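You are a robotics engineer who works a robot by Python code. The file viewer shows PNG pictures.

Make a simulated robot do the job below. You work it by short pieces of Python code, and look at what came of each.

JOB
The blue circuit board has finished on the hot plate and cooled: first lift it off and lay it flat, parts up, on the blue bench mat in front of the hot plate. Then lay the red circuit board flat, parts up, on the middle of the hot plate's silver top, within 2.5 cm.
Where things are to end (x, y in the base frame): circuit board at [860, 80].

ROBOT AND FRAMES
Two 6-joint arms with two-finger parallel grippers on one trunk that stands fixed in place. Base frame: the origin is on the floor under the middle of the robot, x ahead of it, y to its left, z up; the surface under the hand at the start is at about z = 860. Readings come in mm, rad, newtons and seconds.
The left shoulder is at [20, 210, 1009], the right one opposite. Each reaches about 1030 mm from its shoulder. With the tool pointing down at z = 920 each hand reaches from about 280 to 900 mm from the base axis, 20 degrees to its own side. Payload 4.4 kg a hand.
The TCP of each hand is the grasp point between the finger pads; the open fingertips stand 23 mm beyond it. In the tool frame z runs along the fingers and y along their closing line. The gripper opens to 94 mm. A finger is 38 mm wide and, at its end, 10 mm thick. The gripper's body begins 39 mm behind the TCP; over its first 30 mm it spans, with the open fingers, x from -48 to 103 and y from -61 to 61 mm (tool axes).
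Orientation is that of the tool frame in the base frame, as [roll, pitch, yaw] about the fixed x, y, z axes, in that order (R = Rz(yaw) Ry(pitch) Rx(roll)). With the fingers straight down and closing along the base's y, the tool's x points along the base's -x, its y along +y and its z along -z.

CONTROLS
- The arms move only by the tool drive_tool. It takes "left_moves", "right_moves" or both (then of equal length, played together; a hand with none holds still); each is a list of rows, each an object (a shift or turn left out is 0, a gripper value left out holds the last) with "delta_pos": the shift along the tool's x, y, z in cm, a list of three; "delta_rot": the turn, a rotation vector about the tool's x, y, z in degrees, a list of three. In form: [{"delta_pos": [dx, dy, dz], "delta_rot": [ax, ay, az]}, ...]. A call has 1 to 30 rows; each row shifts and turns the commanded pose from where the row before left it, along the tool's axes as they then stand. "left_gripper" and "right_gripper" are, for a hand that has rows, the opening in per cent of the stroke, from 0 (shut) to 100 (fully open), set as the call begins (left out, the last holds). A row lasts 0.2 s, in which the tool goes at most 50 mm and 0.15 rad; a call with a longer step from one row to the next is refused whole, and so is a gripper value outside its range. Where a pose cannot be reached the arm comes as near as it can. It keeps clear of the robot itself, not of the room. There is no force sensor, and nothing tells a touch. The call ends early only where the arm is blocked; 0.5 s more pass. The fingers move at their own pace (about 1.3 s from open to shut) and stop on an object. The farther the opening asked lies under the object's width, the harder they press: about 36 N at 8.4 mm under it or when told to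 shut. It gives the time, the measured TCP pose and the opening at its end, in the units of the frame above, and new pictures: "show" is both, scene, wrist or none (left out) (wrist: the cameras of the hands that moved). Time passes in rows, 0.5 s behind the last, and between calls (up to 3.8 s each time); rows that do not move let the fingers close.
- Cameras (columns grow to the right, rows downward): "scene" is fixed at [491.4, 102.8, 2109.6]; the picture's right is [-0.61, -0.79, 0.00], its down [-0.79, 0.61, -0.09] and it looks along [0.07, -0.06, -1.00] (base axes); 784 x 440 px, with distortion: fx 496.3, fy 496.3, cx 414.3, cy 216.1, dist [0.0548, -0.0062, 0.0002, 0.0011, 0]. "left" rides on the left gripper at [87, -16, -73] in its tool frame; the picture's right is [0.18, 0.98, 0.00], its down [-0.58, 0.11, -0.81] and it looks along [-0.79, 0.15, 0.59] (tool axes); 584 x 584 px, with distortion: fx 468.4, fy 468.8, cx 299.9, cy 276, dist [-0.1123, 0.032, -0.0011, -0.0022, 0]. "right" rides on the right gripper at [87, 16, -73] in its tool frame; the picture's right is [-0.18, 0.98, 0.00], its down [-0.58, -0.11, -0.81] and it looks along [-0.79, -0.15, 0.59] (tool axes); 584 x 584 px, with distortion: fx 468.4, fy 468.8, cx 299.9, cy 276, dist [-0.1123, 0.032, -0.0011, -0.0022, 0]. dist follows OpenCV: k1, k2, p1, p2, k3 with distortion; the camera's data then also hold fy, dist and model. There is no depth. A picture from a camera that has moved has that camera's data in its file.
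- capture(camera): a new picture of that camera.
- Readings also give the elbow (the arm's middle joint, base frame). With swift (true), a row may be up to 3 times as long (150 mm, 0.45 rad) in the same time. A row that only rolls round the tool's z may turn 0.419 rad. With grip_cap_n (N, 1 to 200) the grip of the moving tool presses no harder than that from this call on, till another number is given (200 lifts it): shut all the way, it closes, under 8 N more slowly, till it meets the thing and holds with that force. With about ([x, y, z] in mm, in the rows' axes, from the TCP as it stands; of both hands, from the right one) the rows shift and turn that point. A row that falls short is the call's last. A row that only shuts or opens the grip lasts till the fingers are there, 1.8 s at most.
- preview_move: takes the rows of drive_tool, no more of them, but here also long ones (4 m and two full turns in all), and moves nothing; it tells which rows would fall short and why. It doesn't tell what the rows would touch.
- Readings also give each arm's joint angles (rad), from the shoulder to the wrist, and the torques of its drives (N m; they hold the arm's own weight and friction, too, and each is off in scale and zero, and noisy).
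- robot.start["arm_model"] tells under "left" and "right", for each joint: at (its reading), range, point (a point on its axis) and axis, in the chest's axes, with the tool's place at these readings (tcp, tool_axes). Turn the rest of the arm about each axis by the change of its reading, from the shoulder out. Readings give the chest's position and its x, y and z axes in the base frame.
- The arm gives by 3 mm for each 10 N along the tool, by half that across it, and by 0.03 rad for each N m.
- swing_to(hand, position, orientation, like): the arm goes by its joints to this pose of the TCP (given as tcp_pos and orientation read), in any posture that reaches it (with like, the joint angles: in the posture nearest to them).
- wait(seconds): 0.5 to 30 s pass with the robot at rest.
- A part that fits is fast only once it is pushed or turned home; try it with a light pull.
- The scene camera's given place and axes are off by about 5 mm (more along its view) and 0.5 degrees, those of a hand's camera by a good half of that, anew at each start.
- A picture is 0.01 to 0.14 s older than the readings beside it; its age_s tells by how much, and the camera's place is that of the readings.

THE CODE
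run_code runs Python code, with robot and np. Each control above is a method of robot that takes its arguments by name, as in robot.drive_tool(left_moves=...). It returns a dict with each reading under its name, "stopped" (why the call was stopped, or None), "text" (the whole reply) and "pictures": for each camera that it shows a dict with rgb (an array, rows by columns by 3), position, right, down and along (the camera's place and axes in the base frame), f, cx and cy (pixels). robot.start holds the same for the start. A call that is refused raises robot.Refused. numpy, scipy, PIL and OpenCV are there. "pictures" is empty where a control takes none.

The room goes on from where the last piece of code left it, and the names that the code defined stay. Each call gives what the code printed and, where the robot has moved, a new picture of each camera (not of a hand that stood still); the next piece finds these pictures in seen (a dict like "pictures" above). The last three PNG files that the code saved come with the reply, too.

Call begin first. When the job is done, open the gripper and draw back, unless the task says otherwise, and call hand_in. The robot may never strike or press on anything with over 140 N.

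Request:
begin()

```text
The code runs in /workdir/runs/start0.
t: 0.0
left_tcp_pos: [629.9, 324.3, 1257.4]
left_orientation: [-3.14, 0.0, -3.14]
left_finger_gap: 94.1
left_joint angles: [-0.171, 0.429, 0.0, 1.234, -0.344, 1.541, 0.192]
left_joint torques: [-11.52, -20.8, -0.53, -9.62, -0.95, -0.03, -0.02]
left_elbow: [249.2, 313.0, 1405.1]
right_tcp_pos: [589.6, -307.0, 1264.3]
right_orientation: [-3.141, 0.0, -3.141]
right_finger_gap: 94.2
right_joint angles: [-0.218, 0.335, 0.0, 1.377, -0.342, 1.511, 0.251]
right_joint torques: [-9.26, -19.22, 1.06, -9.27, -1.26, 0.32, 0.39]
right_elbow: [208.8, -315.2, 1426.8]
chest position: [-0.4, 0.6, 1008.3]
chest axes: [[1.0, 0.0, 0.0], [0.0, 1.0, 0.0], [0.0, 0.0, 1.0]]
at 0 s; pictures: scene, right, left
```

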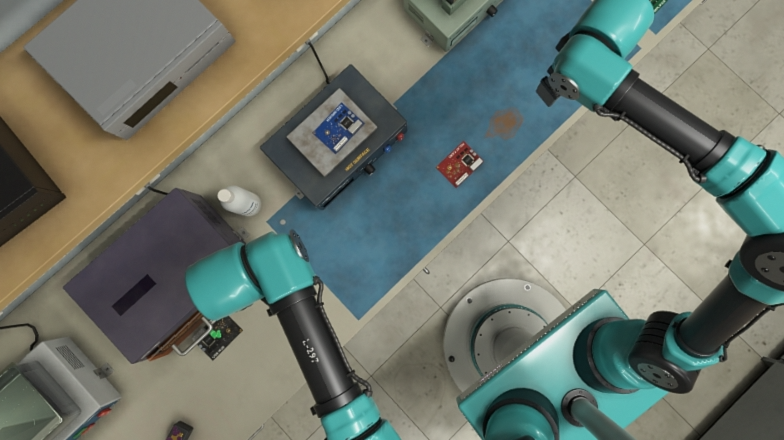

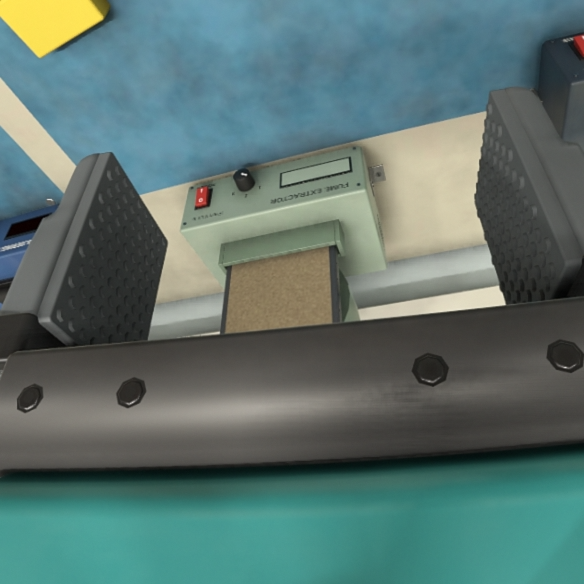

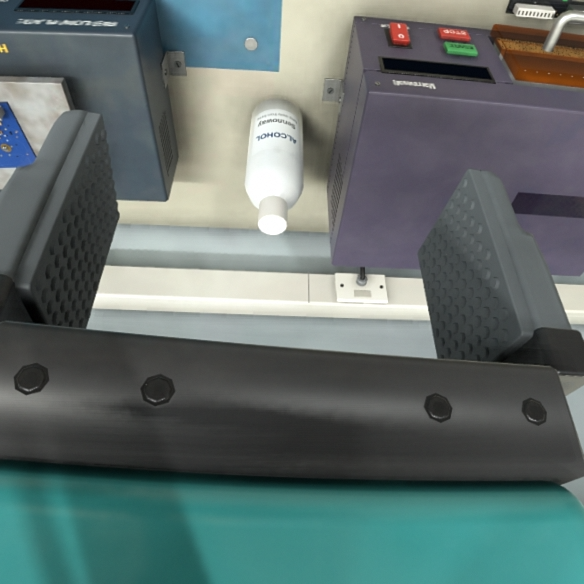

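```python
import cv2, json
from PIL import Image
S=robot.start
print(S.keys())
for k,p in S['pictures'].items():
    print(k,{a:(b if a!='rgb' else b.shape) for a,b in p.items()})
print(S['arm_model'])
im=S['pictures']['scene']['rgb']
Image.fromarray(im[40:260,240:540]).resize((1200,880),Image.LANCZOS).save('a.png')
```

```text
dict_keys(['stopped', 'text', 't', 'left_tcp_pos', 'left_orientation', 'left_finger_gap', 'left_joint angles', 'left_joint torques', 'left_elbow', 'right_tcp_pos', 'right_orientation', 'right_finger_gap', 'right_joint angles', 'right_joint torques', 'right_elbow', 'chest position', 'chest axes', 'pictures', 'arm_model'])
scene {'position': array([ 491.4,  102.8, 2109.6]), 'right': array([-0.6147, -0.7888,  0.    ]), 'down': array([-0.7853,  0.612 , -0.0939]), 'along': array([ 0.0741, -0.0577, -0.9956]), 'f': 496.3, 'cx': 414.3, 'cy': 216.1, 'fy': 496.3, 'dist': array([ 0.0548, -0.0062,  0.0002,  0.0011,  0.    ]), 'model': 'radial', 'age_s': 0.027, 'rgb': (440, 784, 3)}
right {'position': array([ 502.3, -289.8, 1337.6]), 'right': array([1.842e-01, 9.829e-01, 6.000e-04]), 'down': array([ 0.581 , -0.1094,  0.8066]), 'along': array([ 0.7928, -0.1482, -0.5912]), 'f': 468.4, 'cx': 299.9, 'cy': 276.0, 'fy': 468.8, 'dist': array([-0.1123,  0.032 , -0.0011, -0.0022,  0.    ]), 'model': 'radial', 'age_s': 0.034, 'rgb': (584, 584, 3)}
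left {'position': array([ 542.7,  308.3, 1330. ]), 'right': array([-1.838e-01,  9.829e-01, -7.000e-04]), 'down': array([0.581 , 0.1093, 0.8065]), 'along': array([ 0.7929,  0.1479, -0.5911]), 'f': 468.4, 'cx': 299.9, 'cy': 276.0, 'fy': 468.8, 'dist': array([-0.1123,  0.032 , -0.0011, -0.0022,  0.    ]), 'model': 'radial', 'age_s': 0.026, 'rgb': (584, 584, 3)}
{'left': {'at': [-0.17052, 0.42953, 0.0, 1.23447, -0.3447, 1.54095, 0.19164], 'range': [[-2.25147, 2.25147], [-1.46608, 2.05949], [0.0, 0.0], [0.03491, 2.56563], [-2.86234, 2.86234], [-2.00713, 2.00713], [-3.00197, 3.00197]], 'point': [[20.0, 148.4, -167.7], [20.0, 209.6, 0.0], [77.6, 244.0, 123.2], [248.7, 312.6, 396.8], [368.8, 303.4, 431.9], [629.4, 324.7, 424.4], [629.4, 324.7, 354.4]], 'axis': [[0.0, 0.3429, 0.9394], [0.1696, 0.9258, -0.3379], [0.0, 0.0, 0.0], [0.1696, 0.9258, -0.3379], [-0.9812, 0.1906, 0.0295], [0.1906, 0.9817, -0.0002], [-0.0003, 0.0003, 1.0]], 'slides': [False, False, False, False, False, False, False], 'tcp': [629.4, 324.7, 247.4], 'tool_axes': [[-1.0, 0.0002, -0.0003], [0.0002, 1.0, -0.0003], [0.0003, -0.0003, -1.0]]}, 'right': {'at': [-0.21764, 0.33475, 0.0, 1.37706, -0.34174, 1.51198, 0.25203], 'range': [[-2.25147, 2.25147], [-1.46608, 2.05949], [0.0, 0.0], [0.03491, 2.56563], [-2.86234, 2.86234], [-2.00713, 2.00713], [-3.00197, 3.00197]], 'point': [[20.0, -148.4, -167.7], [20.0, -209.6, 0.0], [65.0, -245.7, 127.9], [207.8, -317.4, 416.5], [328.0, -300.6, 448.1], [589.1, -306.3, 433.2], [589.1, -306.3, 363.2]], 'axis': [[0.0, 0.3429, -0.9394], [-0.216, 0.9172, 0.3348], [0.0, 0.0, 0.0], [-0.216, 0.9172, 0.3348], [0.9667, 0.2491, -0.0588], [-0.2495, 0.9684, 0.0002], [0.0, 0.0002, -1.0]], 'slides': [False, False, False, False, False, False, False], 'tcp': [589.1, -306.3, 256.2], 'tool_axes':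 [[-1.0, -0.0001, 0.0], [-0.0001, 1.0, 0.0002], [0.0, 0.0002, -1.0]]}}
at 0 s; pictures: a.png
```

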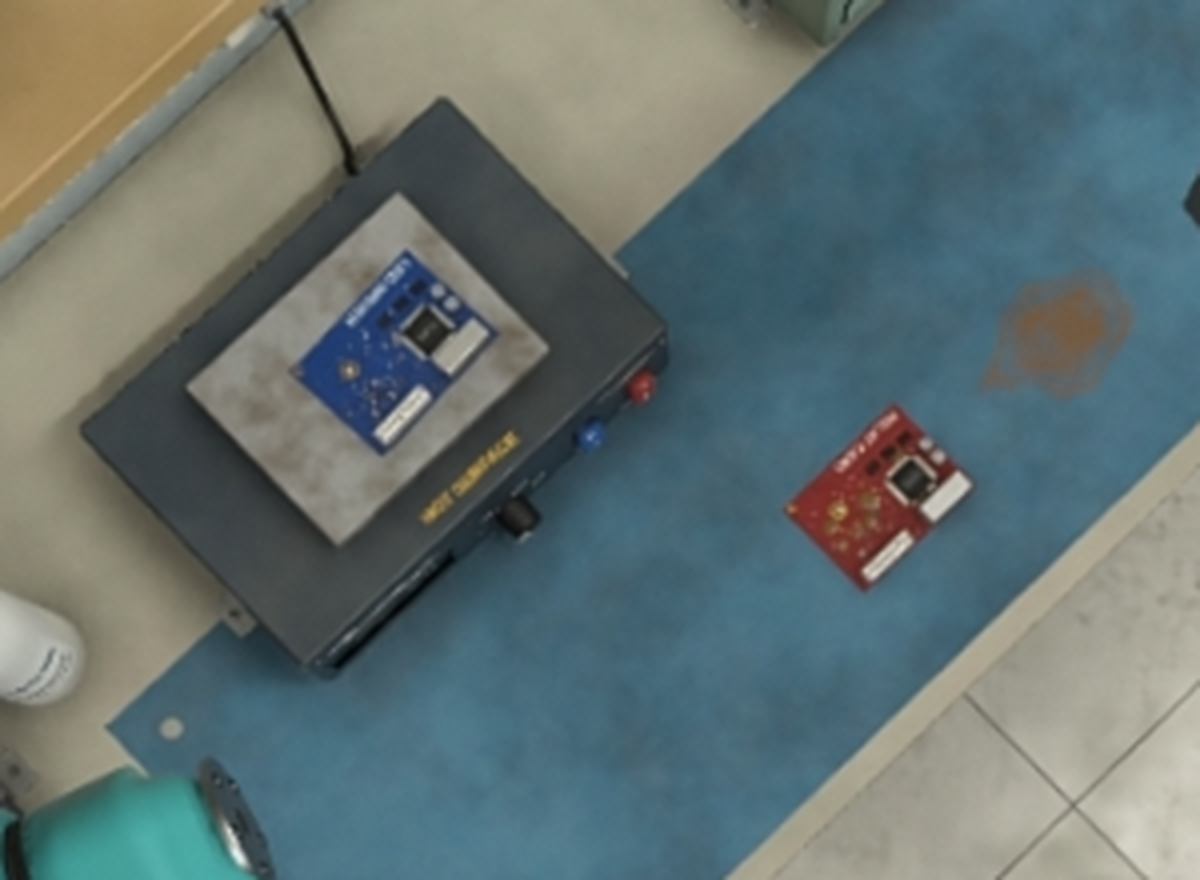

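```python
from scipy.spatial.transform import Rotation as Rot
def ray(p,uv):
    K=np.array([[p['f'],0,p['cx']],[0,p['fy'],p['cy']],[0,0,1.]])
    n=cv2.undistortPointsIter(np.array(uv,float).reshape(-1,1,2),K,np.array(p['dist'],float),None,None,(3,100,1e-9)).reshape(-1,2)
    d=n[:,:1]*p['right']+n[:,1:]*p['down']+p['along']
    return d/np.linalg.norm(d,axis=1,keepdims=True)
def onz(p,uv,z):
    d=ray(p,uv); t=(z-p['position'][2])/d[:,2]
    return p['position']+d*t[:,None]
def proj(p,X):
    X=np.array(X,float).reshape(-1,3)-p['position']
    c=np.stack([X@p['right'],X@p['down'],X@p['along']],1)
    K=np.array([[p['f'],0,p['cx']],[0,p['fy'],p['cy']],[0,0,1.]])
    return cv2.projectPoints(c,np.zeros(3),np.zeros(3),K,np.array(p['dist'],float))[0].reshape(-1,2)
np.set_printoptions(precision=1,suppress=True)
sc=S['pictures']['scene']
def z2(uv): return (np.array(uv,float)+.5)/4-.5+[240,40]
red=z2([[785,510],[894,403],[974,487],[864,591]])
blue=z2([[290,371],[408,250],[498,335],[381,456]])
plate=z2([[187,388],[399,192],[549,349],[337,545]])
box=z2([[82,430],[443,97],[667,325],[305,665]])
print(onz(sc,red,862))
for z in (920,940,960):
    print(z,onz(sc,blue,z),onz(sc,plate,z),onz(sc,plate,z).mean(0),onz(sc,box,z-10),sep='\n')
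print(onz(sc,[[267,221],[358,319],[397,103],[440,250]],860))
lp=S['pictures']['left']
Image.fromarray(lp['rgb'][0:250,0:300]).resize((1200,1000),Image.LANCZOS).save('a.png')
```

```text
[[ 649.3  -89.9  862. ]
 [ 660.9 -187.5  862. ]
 [ 587.  -193.8  862. ]
 [ 577.6  -97.2  862. ]]
920
[[894.9 104.4 920. ]
 [910.9   1.9 920. ]
 [835.1  -9.3 920. ]
 [819.1  92.4 920. ]]
[[924.7 160.1 920. ]
 [943.2 -15.7 920. ]
 [809.  -28.6 920. ]
 [791.8 146.5 920. ]]
[867.2  65.6 920. ]
[[946.3 226.7 910. ]
 [978.3 -74.9 910. ]
 [778.9 -96.4 910. ]
 [747.3 206.5 910. ]]
940
[[888.1 104.4 940. ]
 [903.9   3.6 940. ]
 [829.3  -7.4 940. ]
 [813.6  92.6 940. ]]
[[917.4 159.1 940. ]
 [935.6 -13.8 940. ]
 [803.7 -26.4 940. ]
 [786.7 145.8 940. ]]
[860.9  66.2 940. ]
[[938.8 224.6 930. ]
 [970.2 -72.  930. ]
 [774.1 -93.  930. ]
 [743.  204.8 930. ]]
960
[[881.3 104.3 960. ]
 [896.8   5.3 960. ]
 [823.5  -5.6 960. ]
 [808.1  92.8 960. ]]
[[910.1 158.2 960. ]
 [928.1 -11.8 960. ]
 [798.3 -24.2 960. ]
 [781.7 145.  960. ]]
[854.5  66.8 960. ]
[[931.2 222.6 950. ]
 [962.1 -69.  950. ]
 [769.3 -89.7 950. ]
 [738.8 203.1 950. ]]
[[ 802.6  330.4  860. ]
 [ 468.4  297.4  860. ]
 [ 842.8 -114.4  860. ]
 [ 477.3   32.   860. ]]
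at 0 s; pictures: a.png
```

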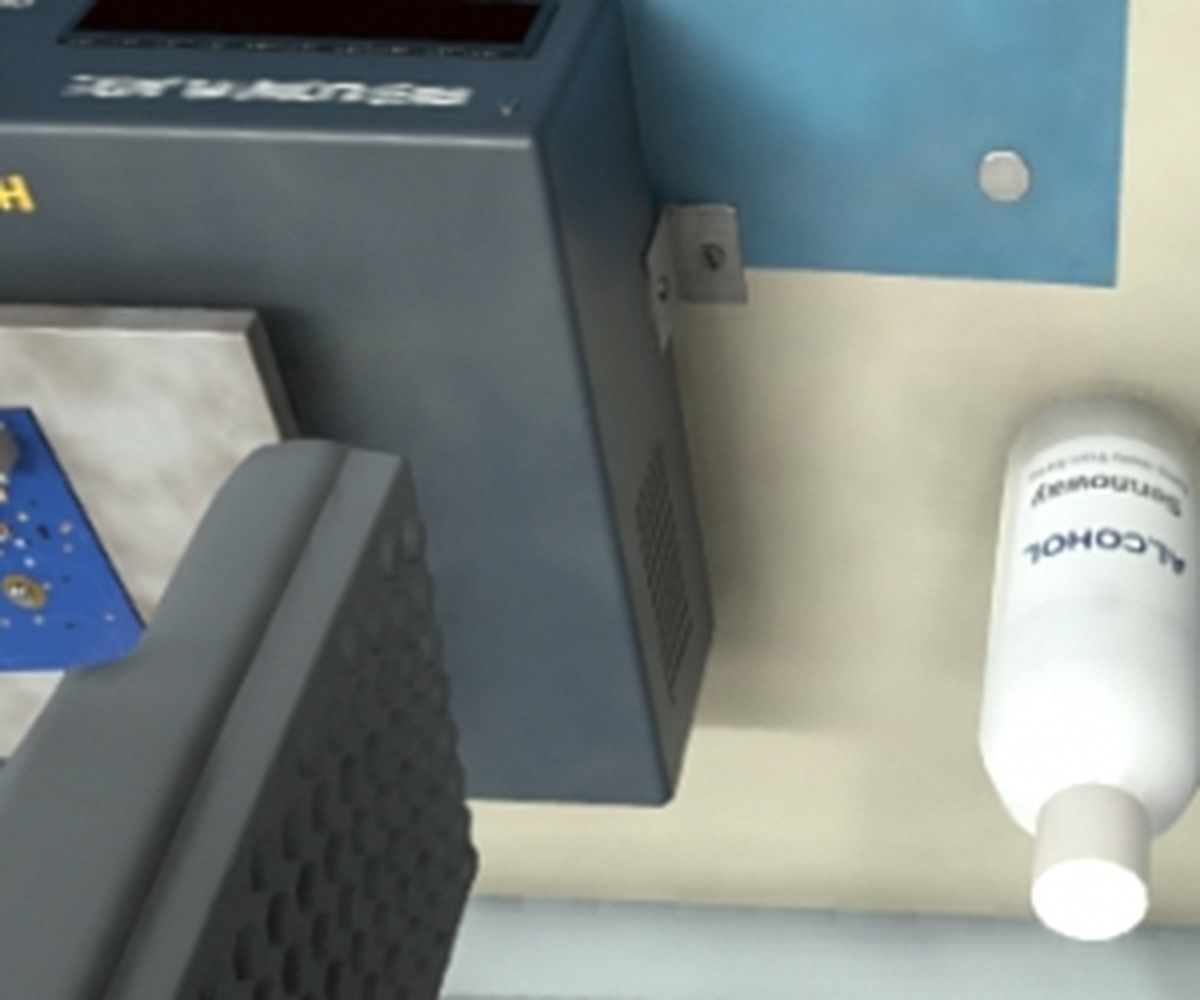

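```python
np.set_printoptions(precision=3,suppress=True)
last=dict(S)
def upd(r):
    global last
    last=r; return r
def pose(h):
    return np.array(last[h+'_tcp_pos'],float), Rot.from_euler('xyz',last[h+'_orientation'])
R0=Rot.from_matrix(np.diag([-1.,1,-1]))
def ori(yaw=0,tilt=0):
    # yaw about base z (deg); tilt>0 points the fingers toward tool -x (camera looks up)
    return Rot.from_euler('z',yaw,degrees=True)*R0*Rot.from_euler('y',-tilt,degrees=True)
cmd={h:pose(h) for h in('left','right')}
def mkrows(p0,r0,p1,r1,step=30,rstep=0.12,smooth=True):
    p1=np.array(p1,float); dv=(r0.inv()*r1).as_rotvec()
    n=int(max(1,np.ceil(np.linalg.norm(p1-p0)/step),np.ceil(np.linalg.norm(dv)/rstep)))
    w=np.ones(n)
    if smooth and n>=2: w=np.r_[.5,np.ones(n-1),.5]
    s=np.cumsum(w)/w.sum()
    rows=[];pp,rr=p0,r0
    for a in s:
        p=p0+(p1-p0)*a; r=r0*Rot.from_rotvec(dv*a)
        rows.append({'delta_pos':(rr.inv().apply(p-pp)/10).tolist(),'delta_rot':np.degrees((rr.inv()*r).as_rotvec()).tolist()})
        pp,rr=p,r
    return rows
def rep(h):
    print(h,'t',last['t'],'pos',last[h+'_tcp_pos'],'ori',last[h+'_orientation'],'gap',last[h+'_finger_gap'],'stopped',last['stopped'])
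    print('   q',last[h+'_joint angles'],'tau',last[h+'_joint torques'],'elbow',last[h+'_elbow'])
def prev(h,*wps):
    p0,r0=cmd[h]; rows=[]
    for p,r in wps:
        p=np.array(p,float)
        rows.append({'delta_pos':(r0.inv().apply(p-p0)/10).tolist(),'delta_rot':np.degrees((r0.inv()*r).as_rotvec()).tolist()})
        p0,r0=p,r
    print(robot.preview_move(**{h+'_moves':rows})['text'])
def go(h,p,r=None,step=30,rstep=0.12,grip=None,show='wrist',quiet=False,**kw):
    p0,r0=cmd[h]
    if r is None: r=r0
    rows=mkrows(p0,r0,p,r,step,rstep)
    if grip is not None: kw[h+'_gripper']=grip
    for i in range(0,len(rows),30):
        if show: kw['show']=show
        res=upd(robot.drive_tool(**{h+'_moves':rows[i:i+30]},**kw))
        if res['stopped']:
            print('STOPPED',res['text']); cmd[h]=pose(h); return res
    cmd[h]=(np.array(p,float),r)
    if not quiet: rep(h)
    return res
prev('left',([600,324,1257],ori(0,45)))
r=go('left',[600,324,1257],ori(0,45))
print(r['text'])
shelfpic=r['pictures']['left']
```

```text
every row is in reach
left t 2.0 pos [599.5, 323.0, 1256.8] ori [3.137, 0.783, 3.141] gap 94.1 stopped None
   q [-0.152, 0.079, 0.0, 1.929, -0.827, 0.497, 0.621] tau [-6.26, -11.99, -0.49, -10.31, -0.95, -0.43, 0.05] elbow [95.1, 358.5, 1450.4]
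t: 2.0
left_tcp_pos: [599.5, 323.0, 1256.8]
left_orientation: [3.137, 0.783, 3.141]
left_finger_gap: 94.1
left_joint angles: [-0.152, 0.079, 0.0, 1.929, -0.827, 0.497, 0.621]
left_joint torques: [-6.26, -11.99, -0.49, -10.31, -0.95, -0.43, 0.05]
left_elbow: [95.1, 358.5, 1450.4]
right_tcp_pos: [589.5, -307.0, 1264.3]
right_orientation: [-3.141, 0.0, -3.141]
right_finger_gap: 94.2
right_joint angles: [-0.218, 0.335, 0.0, 1.377, -0.342, 1.511, 0.251]
right_joint torques: [-9.12, -19.5, 0.6, -8.89, -1.31, 0.19, 0.42]
right_elbow: [208.8, -315.2, 1426.8]
left joints allow a turn about the tool's z of: [3.491, -2.269]
chest position: [-0.4, 0.6, 1008.3]
chest axes: [[1.0, 0.0, 0.0001], [0.0, 1.0, 0.0], [-0.0001, 0.0, 1.0]]
at 2 s; pictures: scene, left
```

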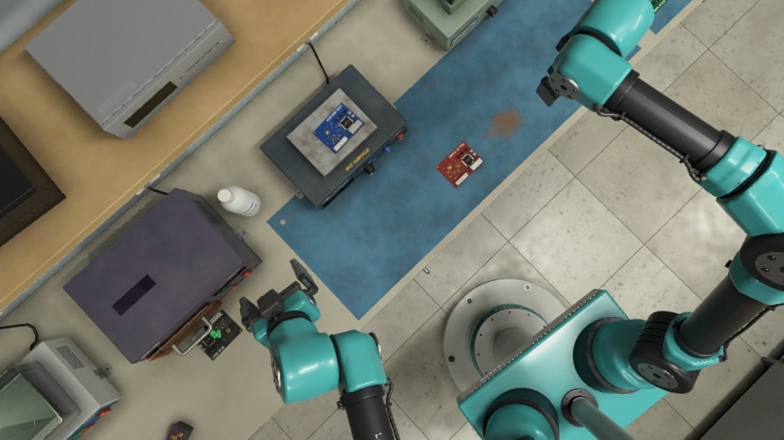

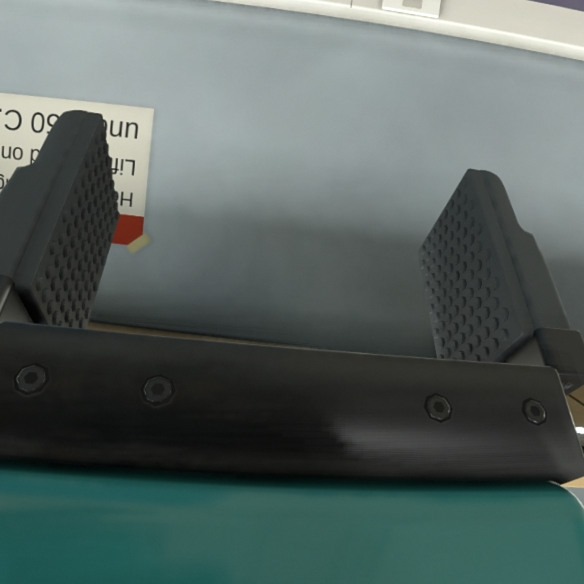

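```python
prev('left',([600,130,1230],ori(0,50)),([600,130,1230],ori(0,72)))
r=go('left',[600,130,1230],ori(0,50))
p1=r['pictures']['left']
Image.fromarray(p1['rgb'][::-1,::-1]).resize((1000,1000),Image.LANCZOS).save('a.png')
r=go('left',[600,130,1230],ori(0,72))
p2=r['pictures']['left']
```

```text
every row is in reach
left t 4.2 pos [601.5, 129.5, 1226.0] ori [3.131, 0.873, 3.132] gap 94.1 stopped None
   q [-0.414, 0.201, 0.0, 2.105, -1.497, 0.539, 1.501] tau [-7.53, -13.09, -0.6, -10.13, -0.69, 0.11, 0.07] elbow [140.9, 313.5, 1451.8]
left t 5.4 pos [599.0, 132.4, 1228.5] ori [3.14, 1.255, 3.134] gap 94.1 stopped None
   q [-0.257, 0.194, 0.0, 2.213, -2.512, 0.616, 2.347] tau [-7.41, -13.33, -0.5, -9.18, 0.02, 0.6, 0.09] elbow [143.7, 335.1, 1441.5]
at 5 s; pictures: scene, left, a.png
```

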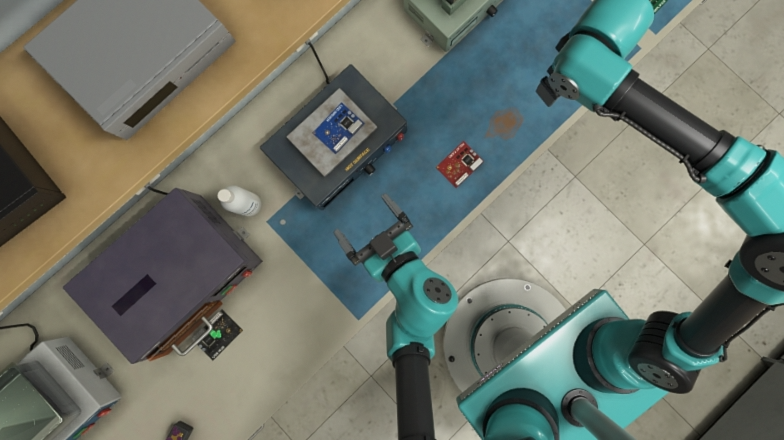

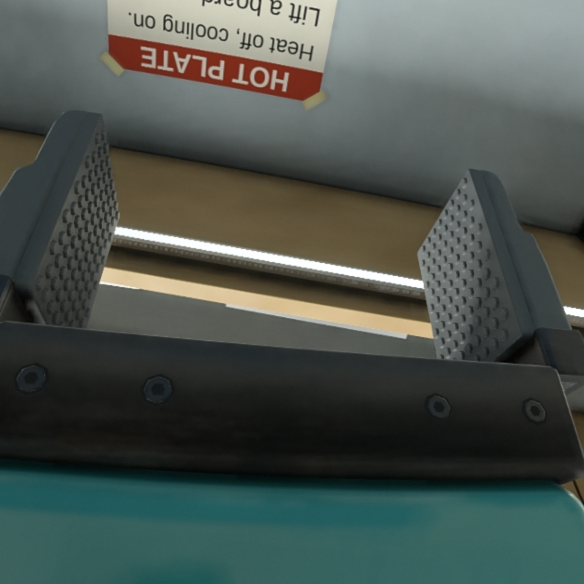

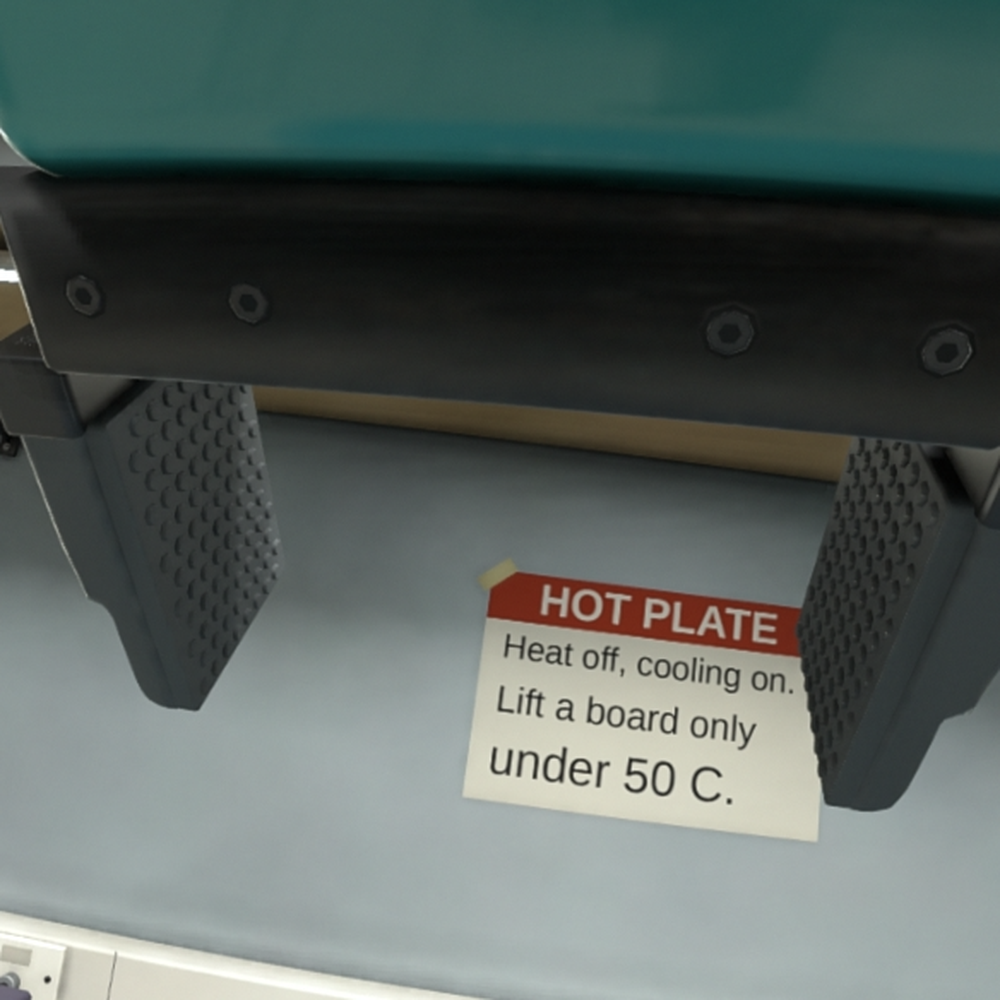

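```python
d=ray(sc,[[0,312],[348,0]]); n=np.cross(d[0],d[1])
for uv in ([130,287],[260,308],[400,335],[260,290]):
    e=ray(p2,[uv])[0]; t=n@(sc['position']-p2['position'])/(n@e); print(uv,p2['position']+t*e)
prev('left',([600,130,1200],ori(0,10)),([600,70,1000],ori(0,0)))
r=go('left',[600,130,1200],ori(0,10))
r=go('left',[600,80,1020],ori(0,0))
pa=r['pictures']['left']
Image.fromarray(pa['rgb'][::-1,::-1]).resize((1168,1168),Image.LANCZOS).save('a.png')
```

```text
[130, 287] [ 832.785   28.985 1432.849]
[260, 308] [ 821.074  143.926 1431.521]
[400, 335] [ 805.986  271.353 1434.323]
[260, 290] [ 828.317  142.033 1417.235]
every row is in reach
left t 8.0 pos [598.2, 130.5, 1199.0] ori [3.139, 0.175, 3.133] gap 94.1 stopped None
   q [-0.461, 0.391, 0.0, 1.642, -0.433, 1.14, 0.613] tau [-9.82, -16.85, -0.25, -9.58, -1.08, 0.07, 0.08] elbow [212.1, 263.8, 1434.1]
left t 10.0 pos [597.5, 80.0, 1018.4] ori [3.14, -0.001, 3.139] gap 94.1 stopped None
   q [-0.419, 0.614, 0.0, 1.787, -0.405, 0.929, 0.691] tau [-11.02, -22.73, -0.52, -8.78, -0.78, 0.03, 0.05] elbow [295.9, 218.3, 1386.6]
at 10 s; pictures: scene, left, a.png
```

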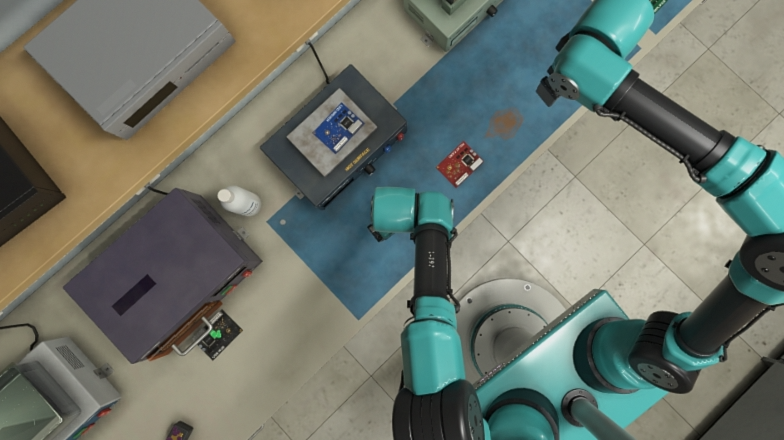

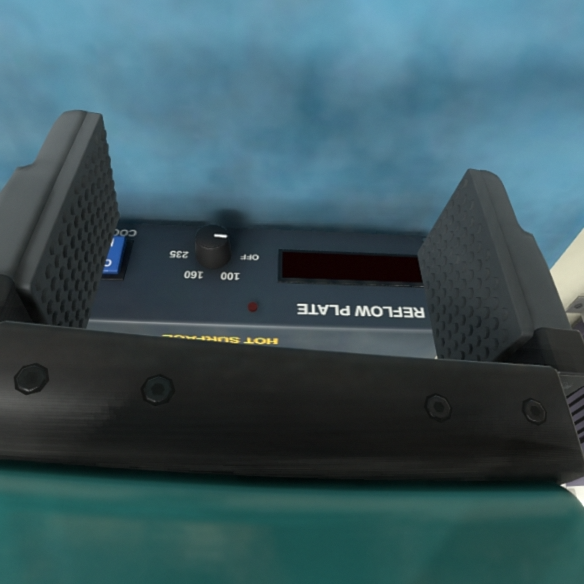

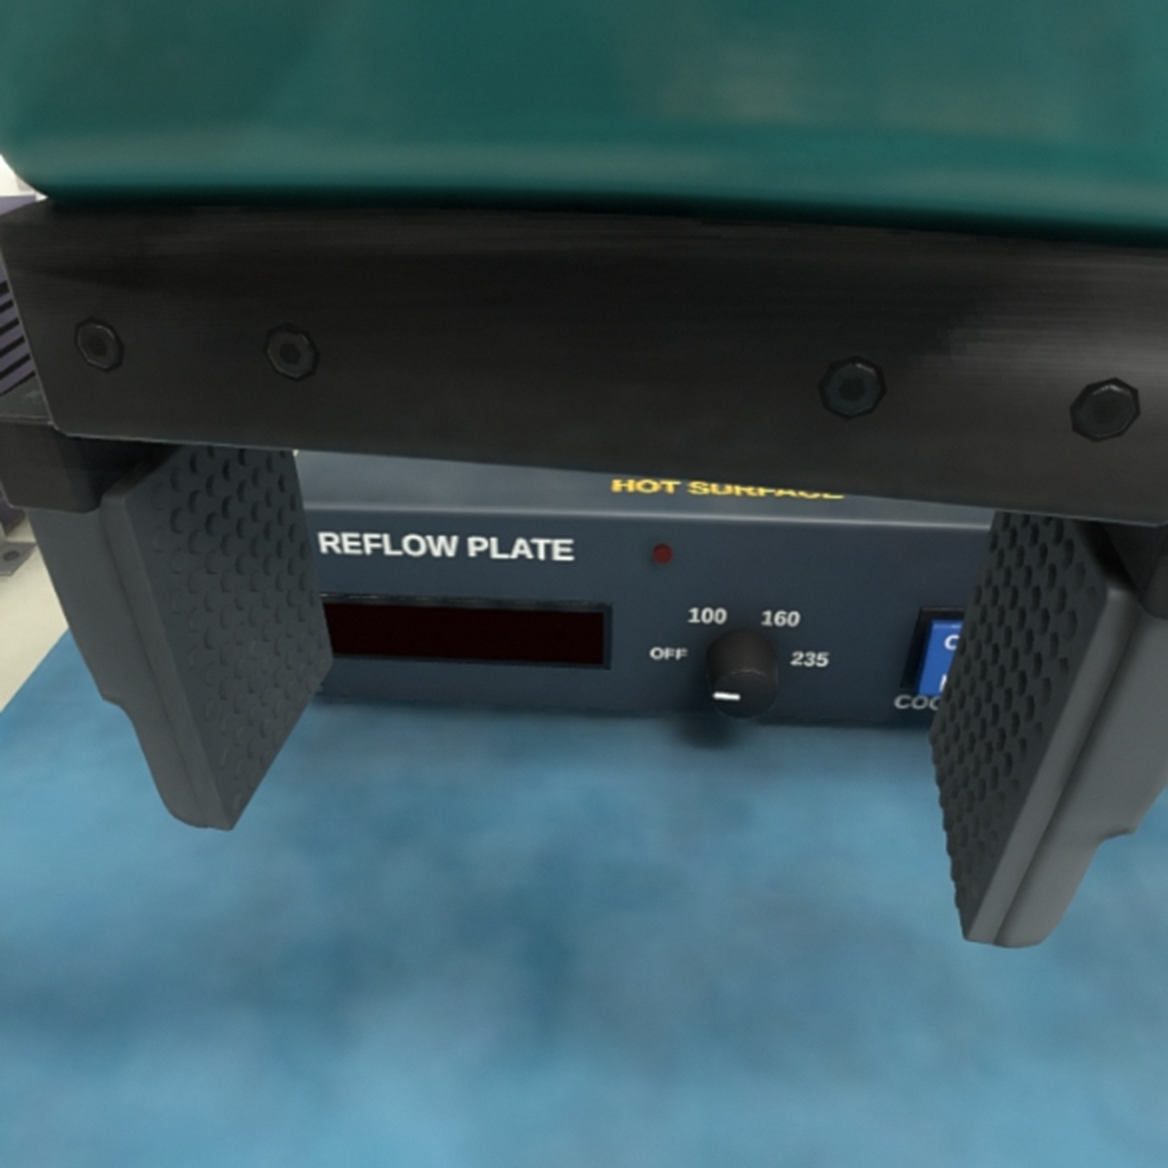

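```python
prev('left',([650,60,1080],ori(0)),([790,55,1060],ori(0)),([850,130,1060],ori(-82)),([858,50,1000],ori(-82)),([858,50,950],ori(-82)))
go('left',[650,60,1080],ori(0),quiet=True)
r=go('left',[800,55,1060],ori(0))
V={}
V['b1']=r['pictures']['left']
Image.fromarray(V['b1']['rgb']).resize((1168,1168),Image.LANCZOS).save('a.png')
```

```text
left hand would fall short: row 3, 4, 5 (row 3: the arm is stretched; short by 27.0 mm and 0.367 rad; no clear posture reaches the last pose from here; it does with the tool turned by [0.07, -0.524, 0.0] rad about the base axes)
left t 13.0 pos [799.1, 57.3, 1058.9] ori [-3.141, -0.001, 3.139] gap 94.1 stopped None
   q [-0.36, 1.079, 0.0, 0.728, -0.33, 1.47, 0.412] tau [-15.4, -32.79, -0.39, -9.52, -0.97, 0.03, 0.06] elbow [426.2, 130.3, 1234.3]
at 13 s; pictures: scene, left, a.png
```

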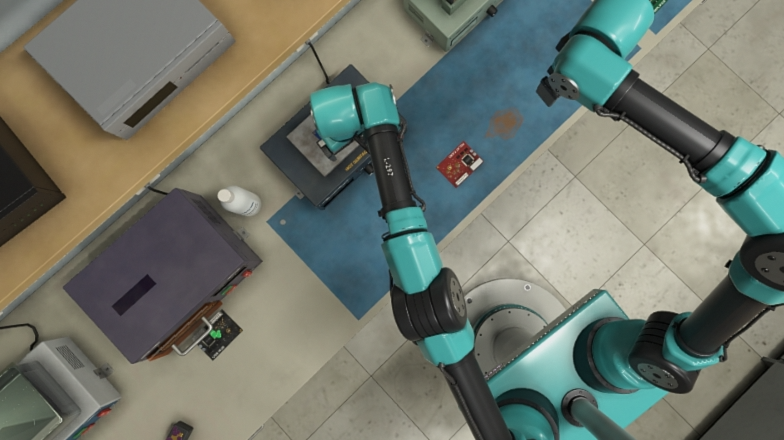

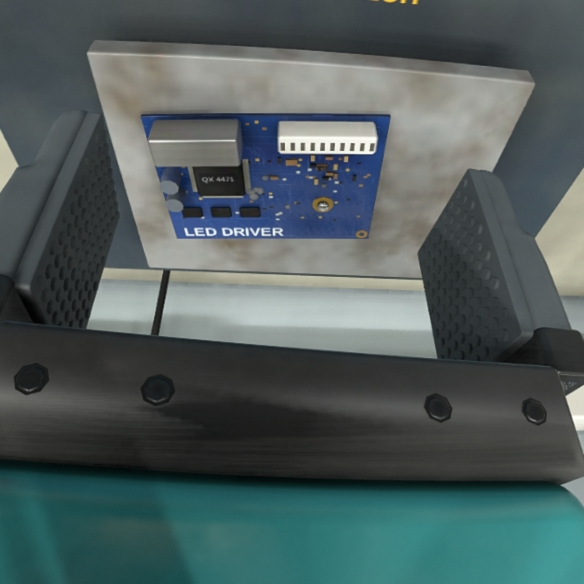

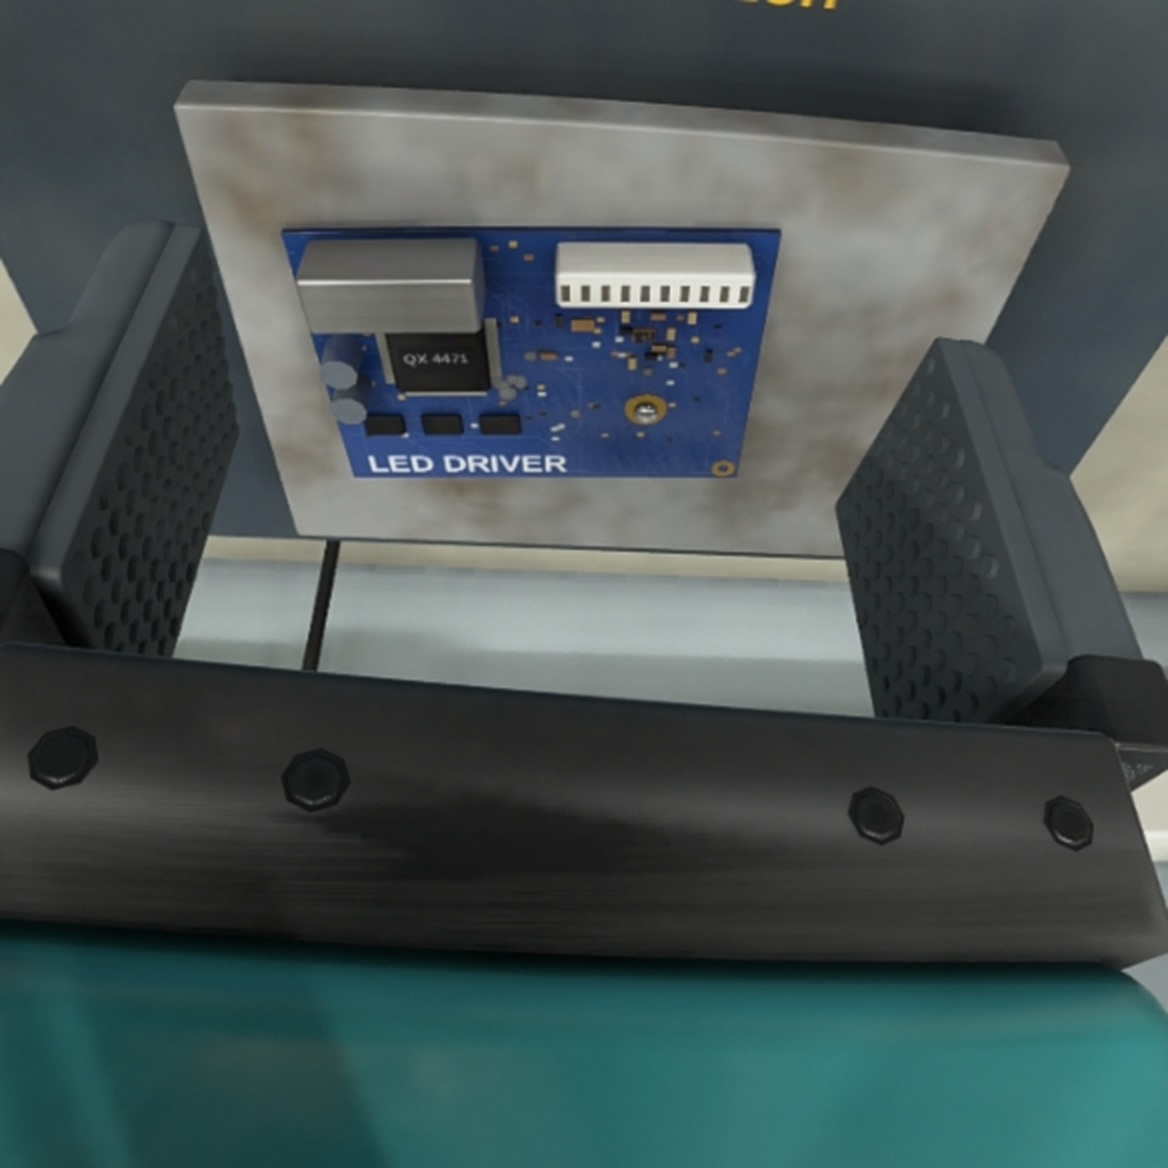

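```python
P={'b1':pose('left')}
def view(name,h,p,r,**k):
    res=go(h,p,r,**k); V[name]=res['pictures'][h]; P[name]=pose(h)
    Image.fromarray(V[name]['rgb']).resize((1168,1168),Image.LANCZOS).save(name+'.png')
wps=[([820,90,1030],ori(-40)),([830,110,1030],ori(-82)),([815,10,1020],ori(35))]
prev('left',*wps)
view('b2','left',*wps[0])
view('b3','left',*wps[1])
```

```text
every row is in reach
left t 14.8 pos [819.8, 90.8, 1026.7] ori [-3.14, -0.001, 2.442] gap 94.1 stopped None
   q [-0.302, 1.136, 0.0, 0.649, -0.333, 1.471, -0.344] tau [-16.29, -34.88, -0.96, -9.26, -1.03, 0.06, 0.09] elbow [441.6, 142.6, 1203.1]
left t 16.8 pos [830.1, 110.8, 1029.8] ori [3.141, -0.003, 1.708] gap 94.1 stopped None
   q [-0.276, 1.173, 0.0, 0.55, -0.34, 1.522, -1.122] tau [-16.33, -34.66, -1.06, -9.47, -0.93, 0.12, 0.16] elbow [449.9, 144.8, 1185.3]
at 17 s; pictures: scene, left, b2.png, b3.png
```

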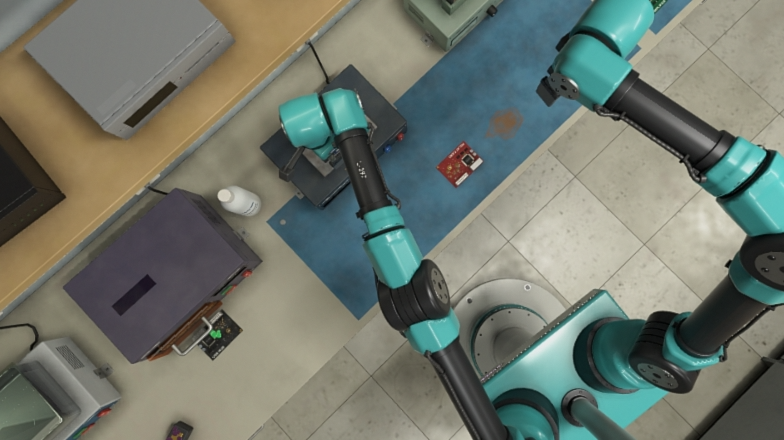

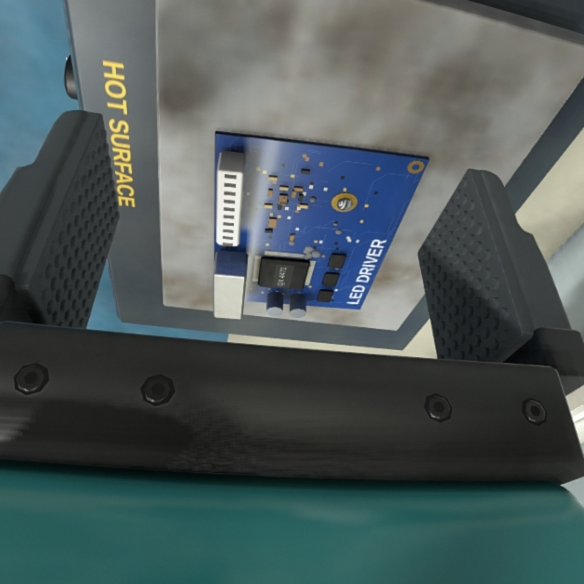

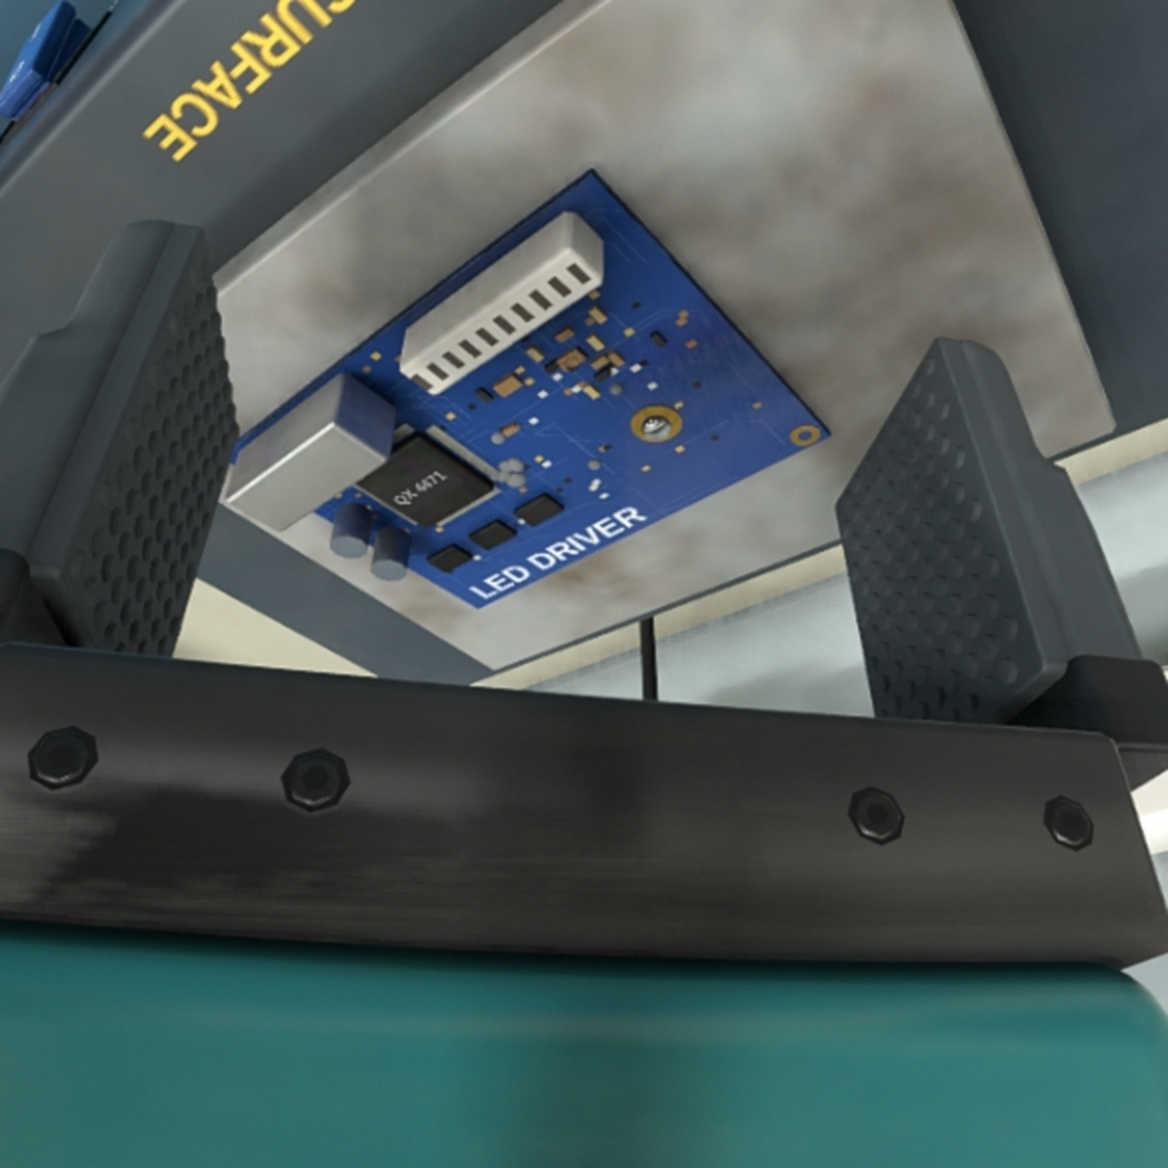

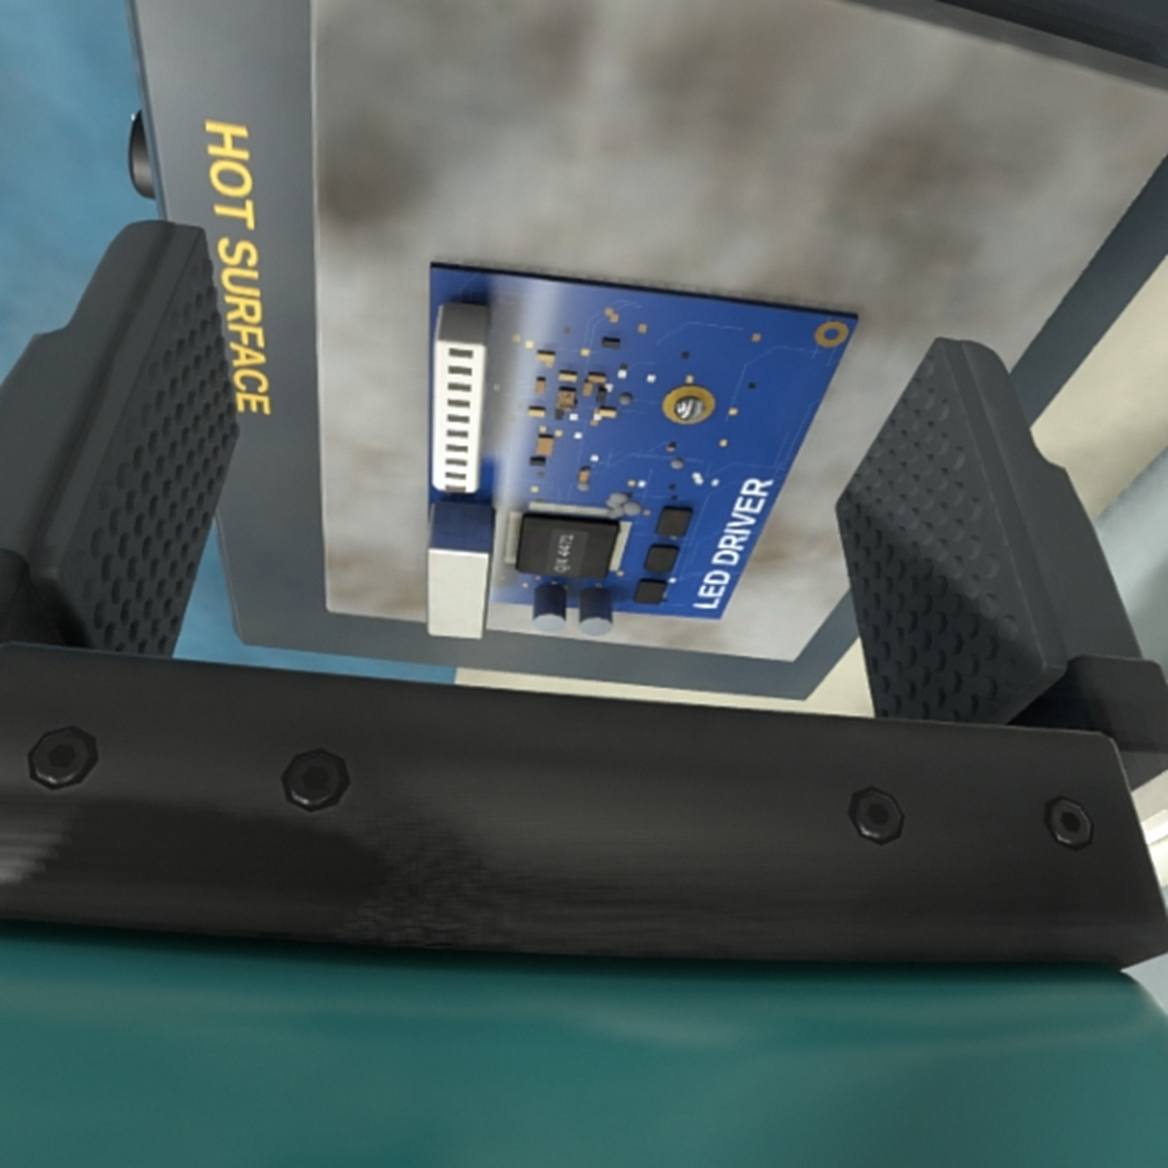

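```python
wps=[([815,10,1020],ori(35)),([810,10,1020],ori(95)),([800,60,1000],ori(0,-15))]
prev('left',([815,60,1030],ori(-20)),*wps)
view('b4','left',*wps[0])
view('b5','left',*wps[1])
```

```text
left hand would fall short: row 4 (row 4: the arm is stretched; short by 11.0 mm and 0.349 rad; no clear posture reaches the last pose from here; it does with the tool turned by [0.0, -0.524, 0.0] rad about the base axes)
left t 21.1 pos [814.7, 11.0, 1015.7] ori [3.135, -0.002, -2.533] gap 94.1 stopped None
   q [-0.386, 1.237, 0.0, 0.527, -0.325, 1.522, 1.035] tau [-16.36, -35.38, -0.7, -10.68, -0.99, 0.08, 0.06] elbow [442.5, 88.9, 1175.7]
left t 23.4 pos [809.3, 10.7, 1016.0] ori [3.14, 0.004, -1.487] gap 94.1 stopped None
   q [-0.387, 1.201, 0.0, 0.609, -0.328, 1.478, 2.096] tau [-15.64, -34.81, -0.55, -9.63, -0.92, 0.05, 0.06] elbow [437.0, 94.0, 1187.5]
at 23 s; pictures: scene, left, b4.png, b5.png
```

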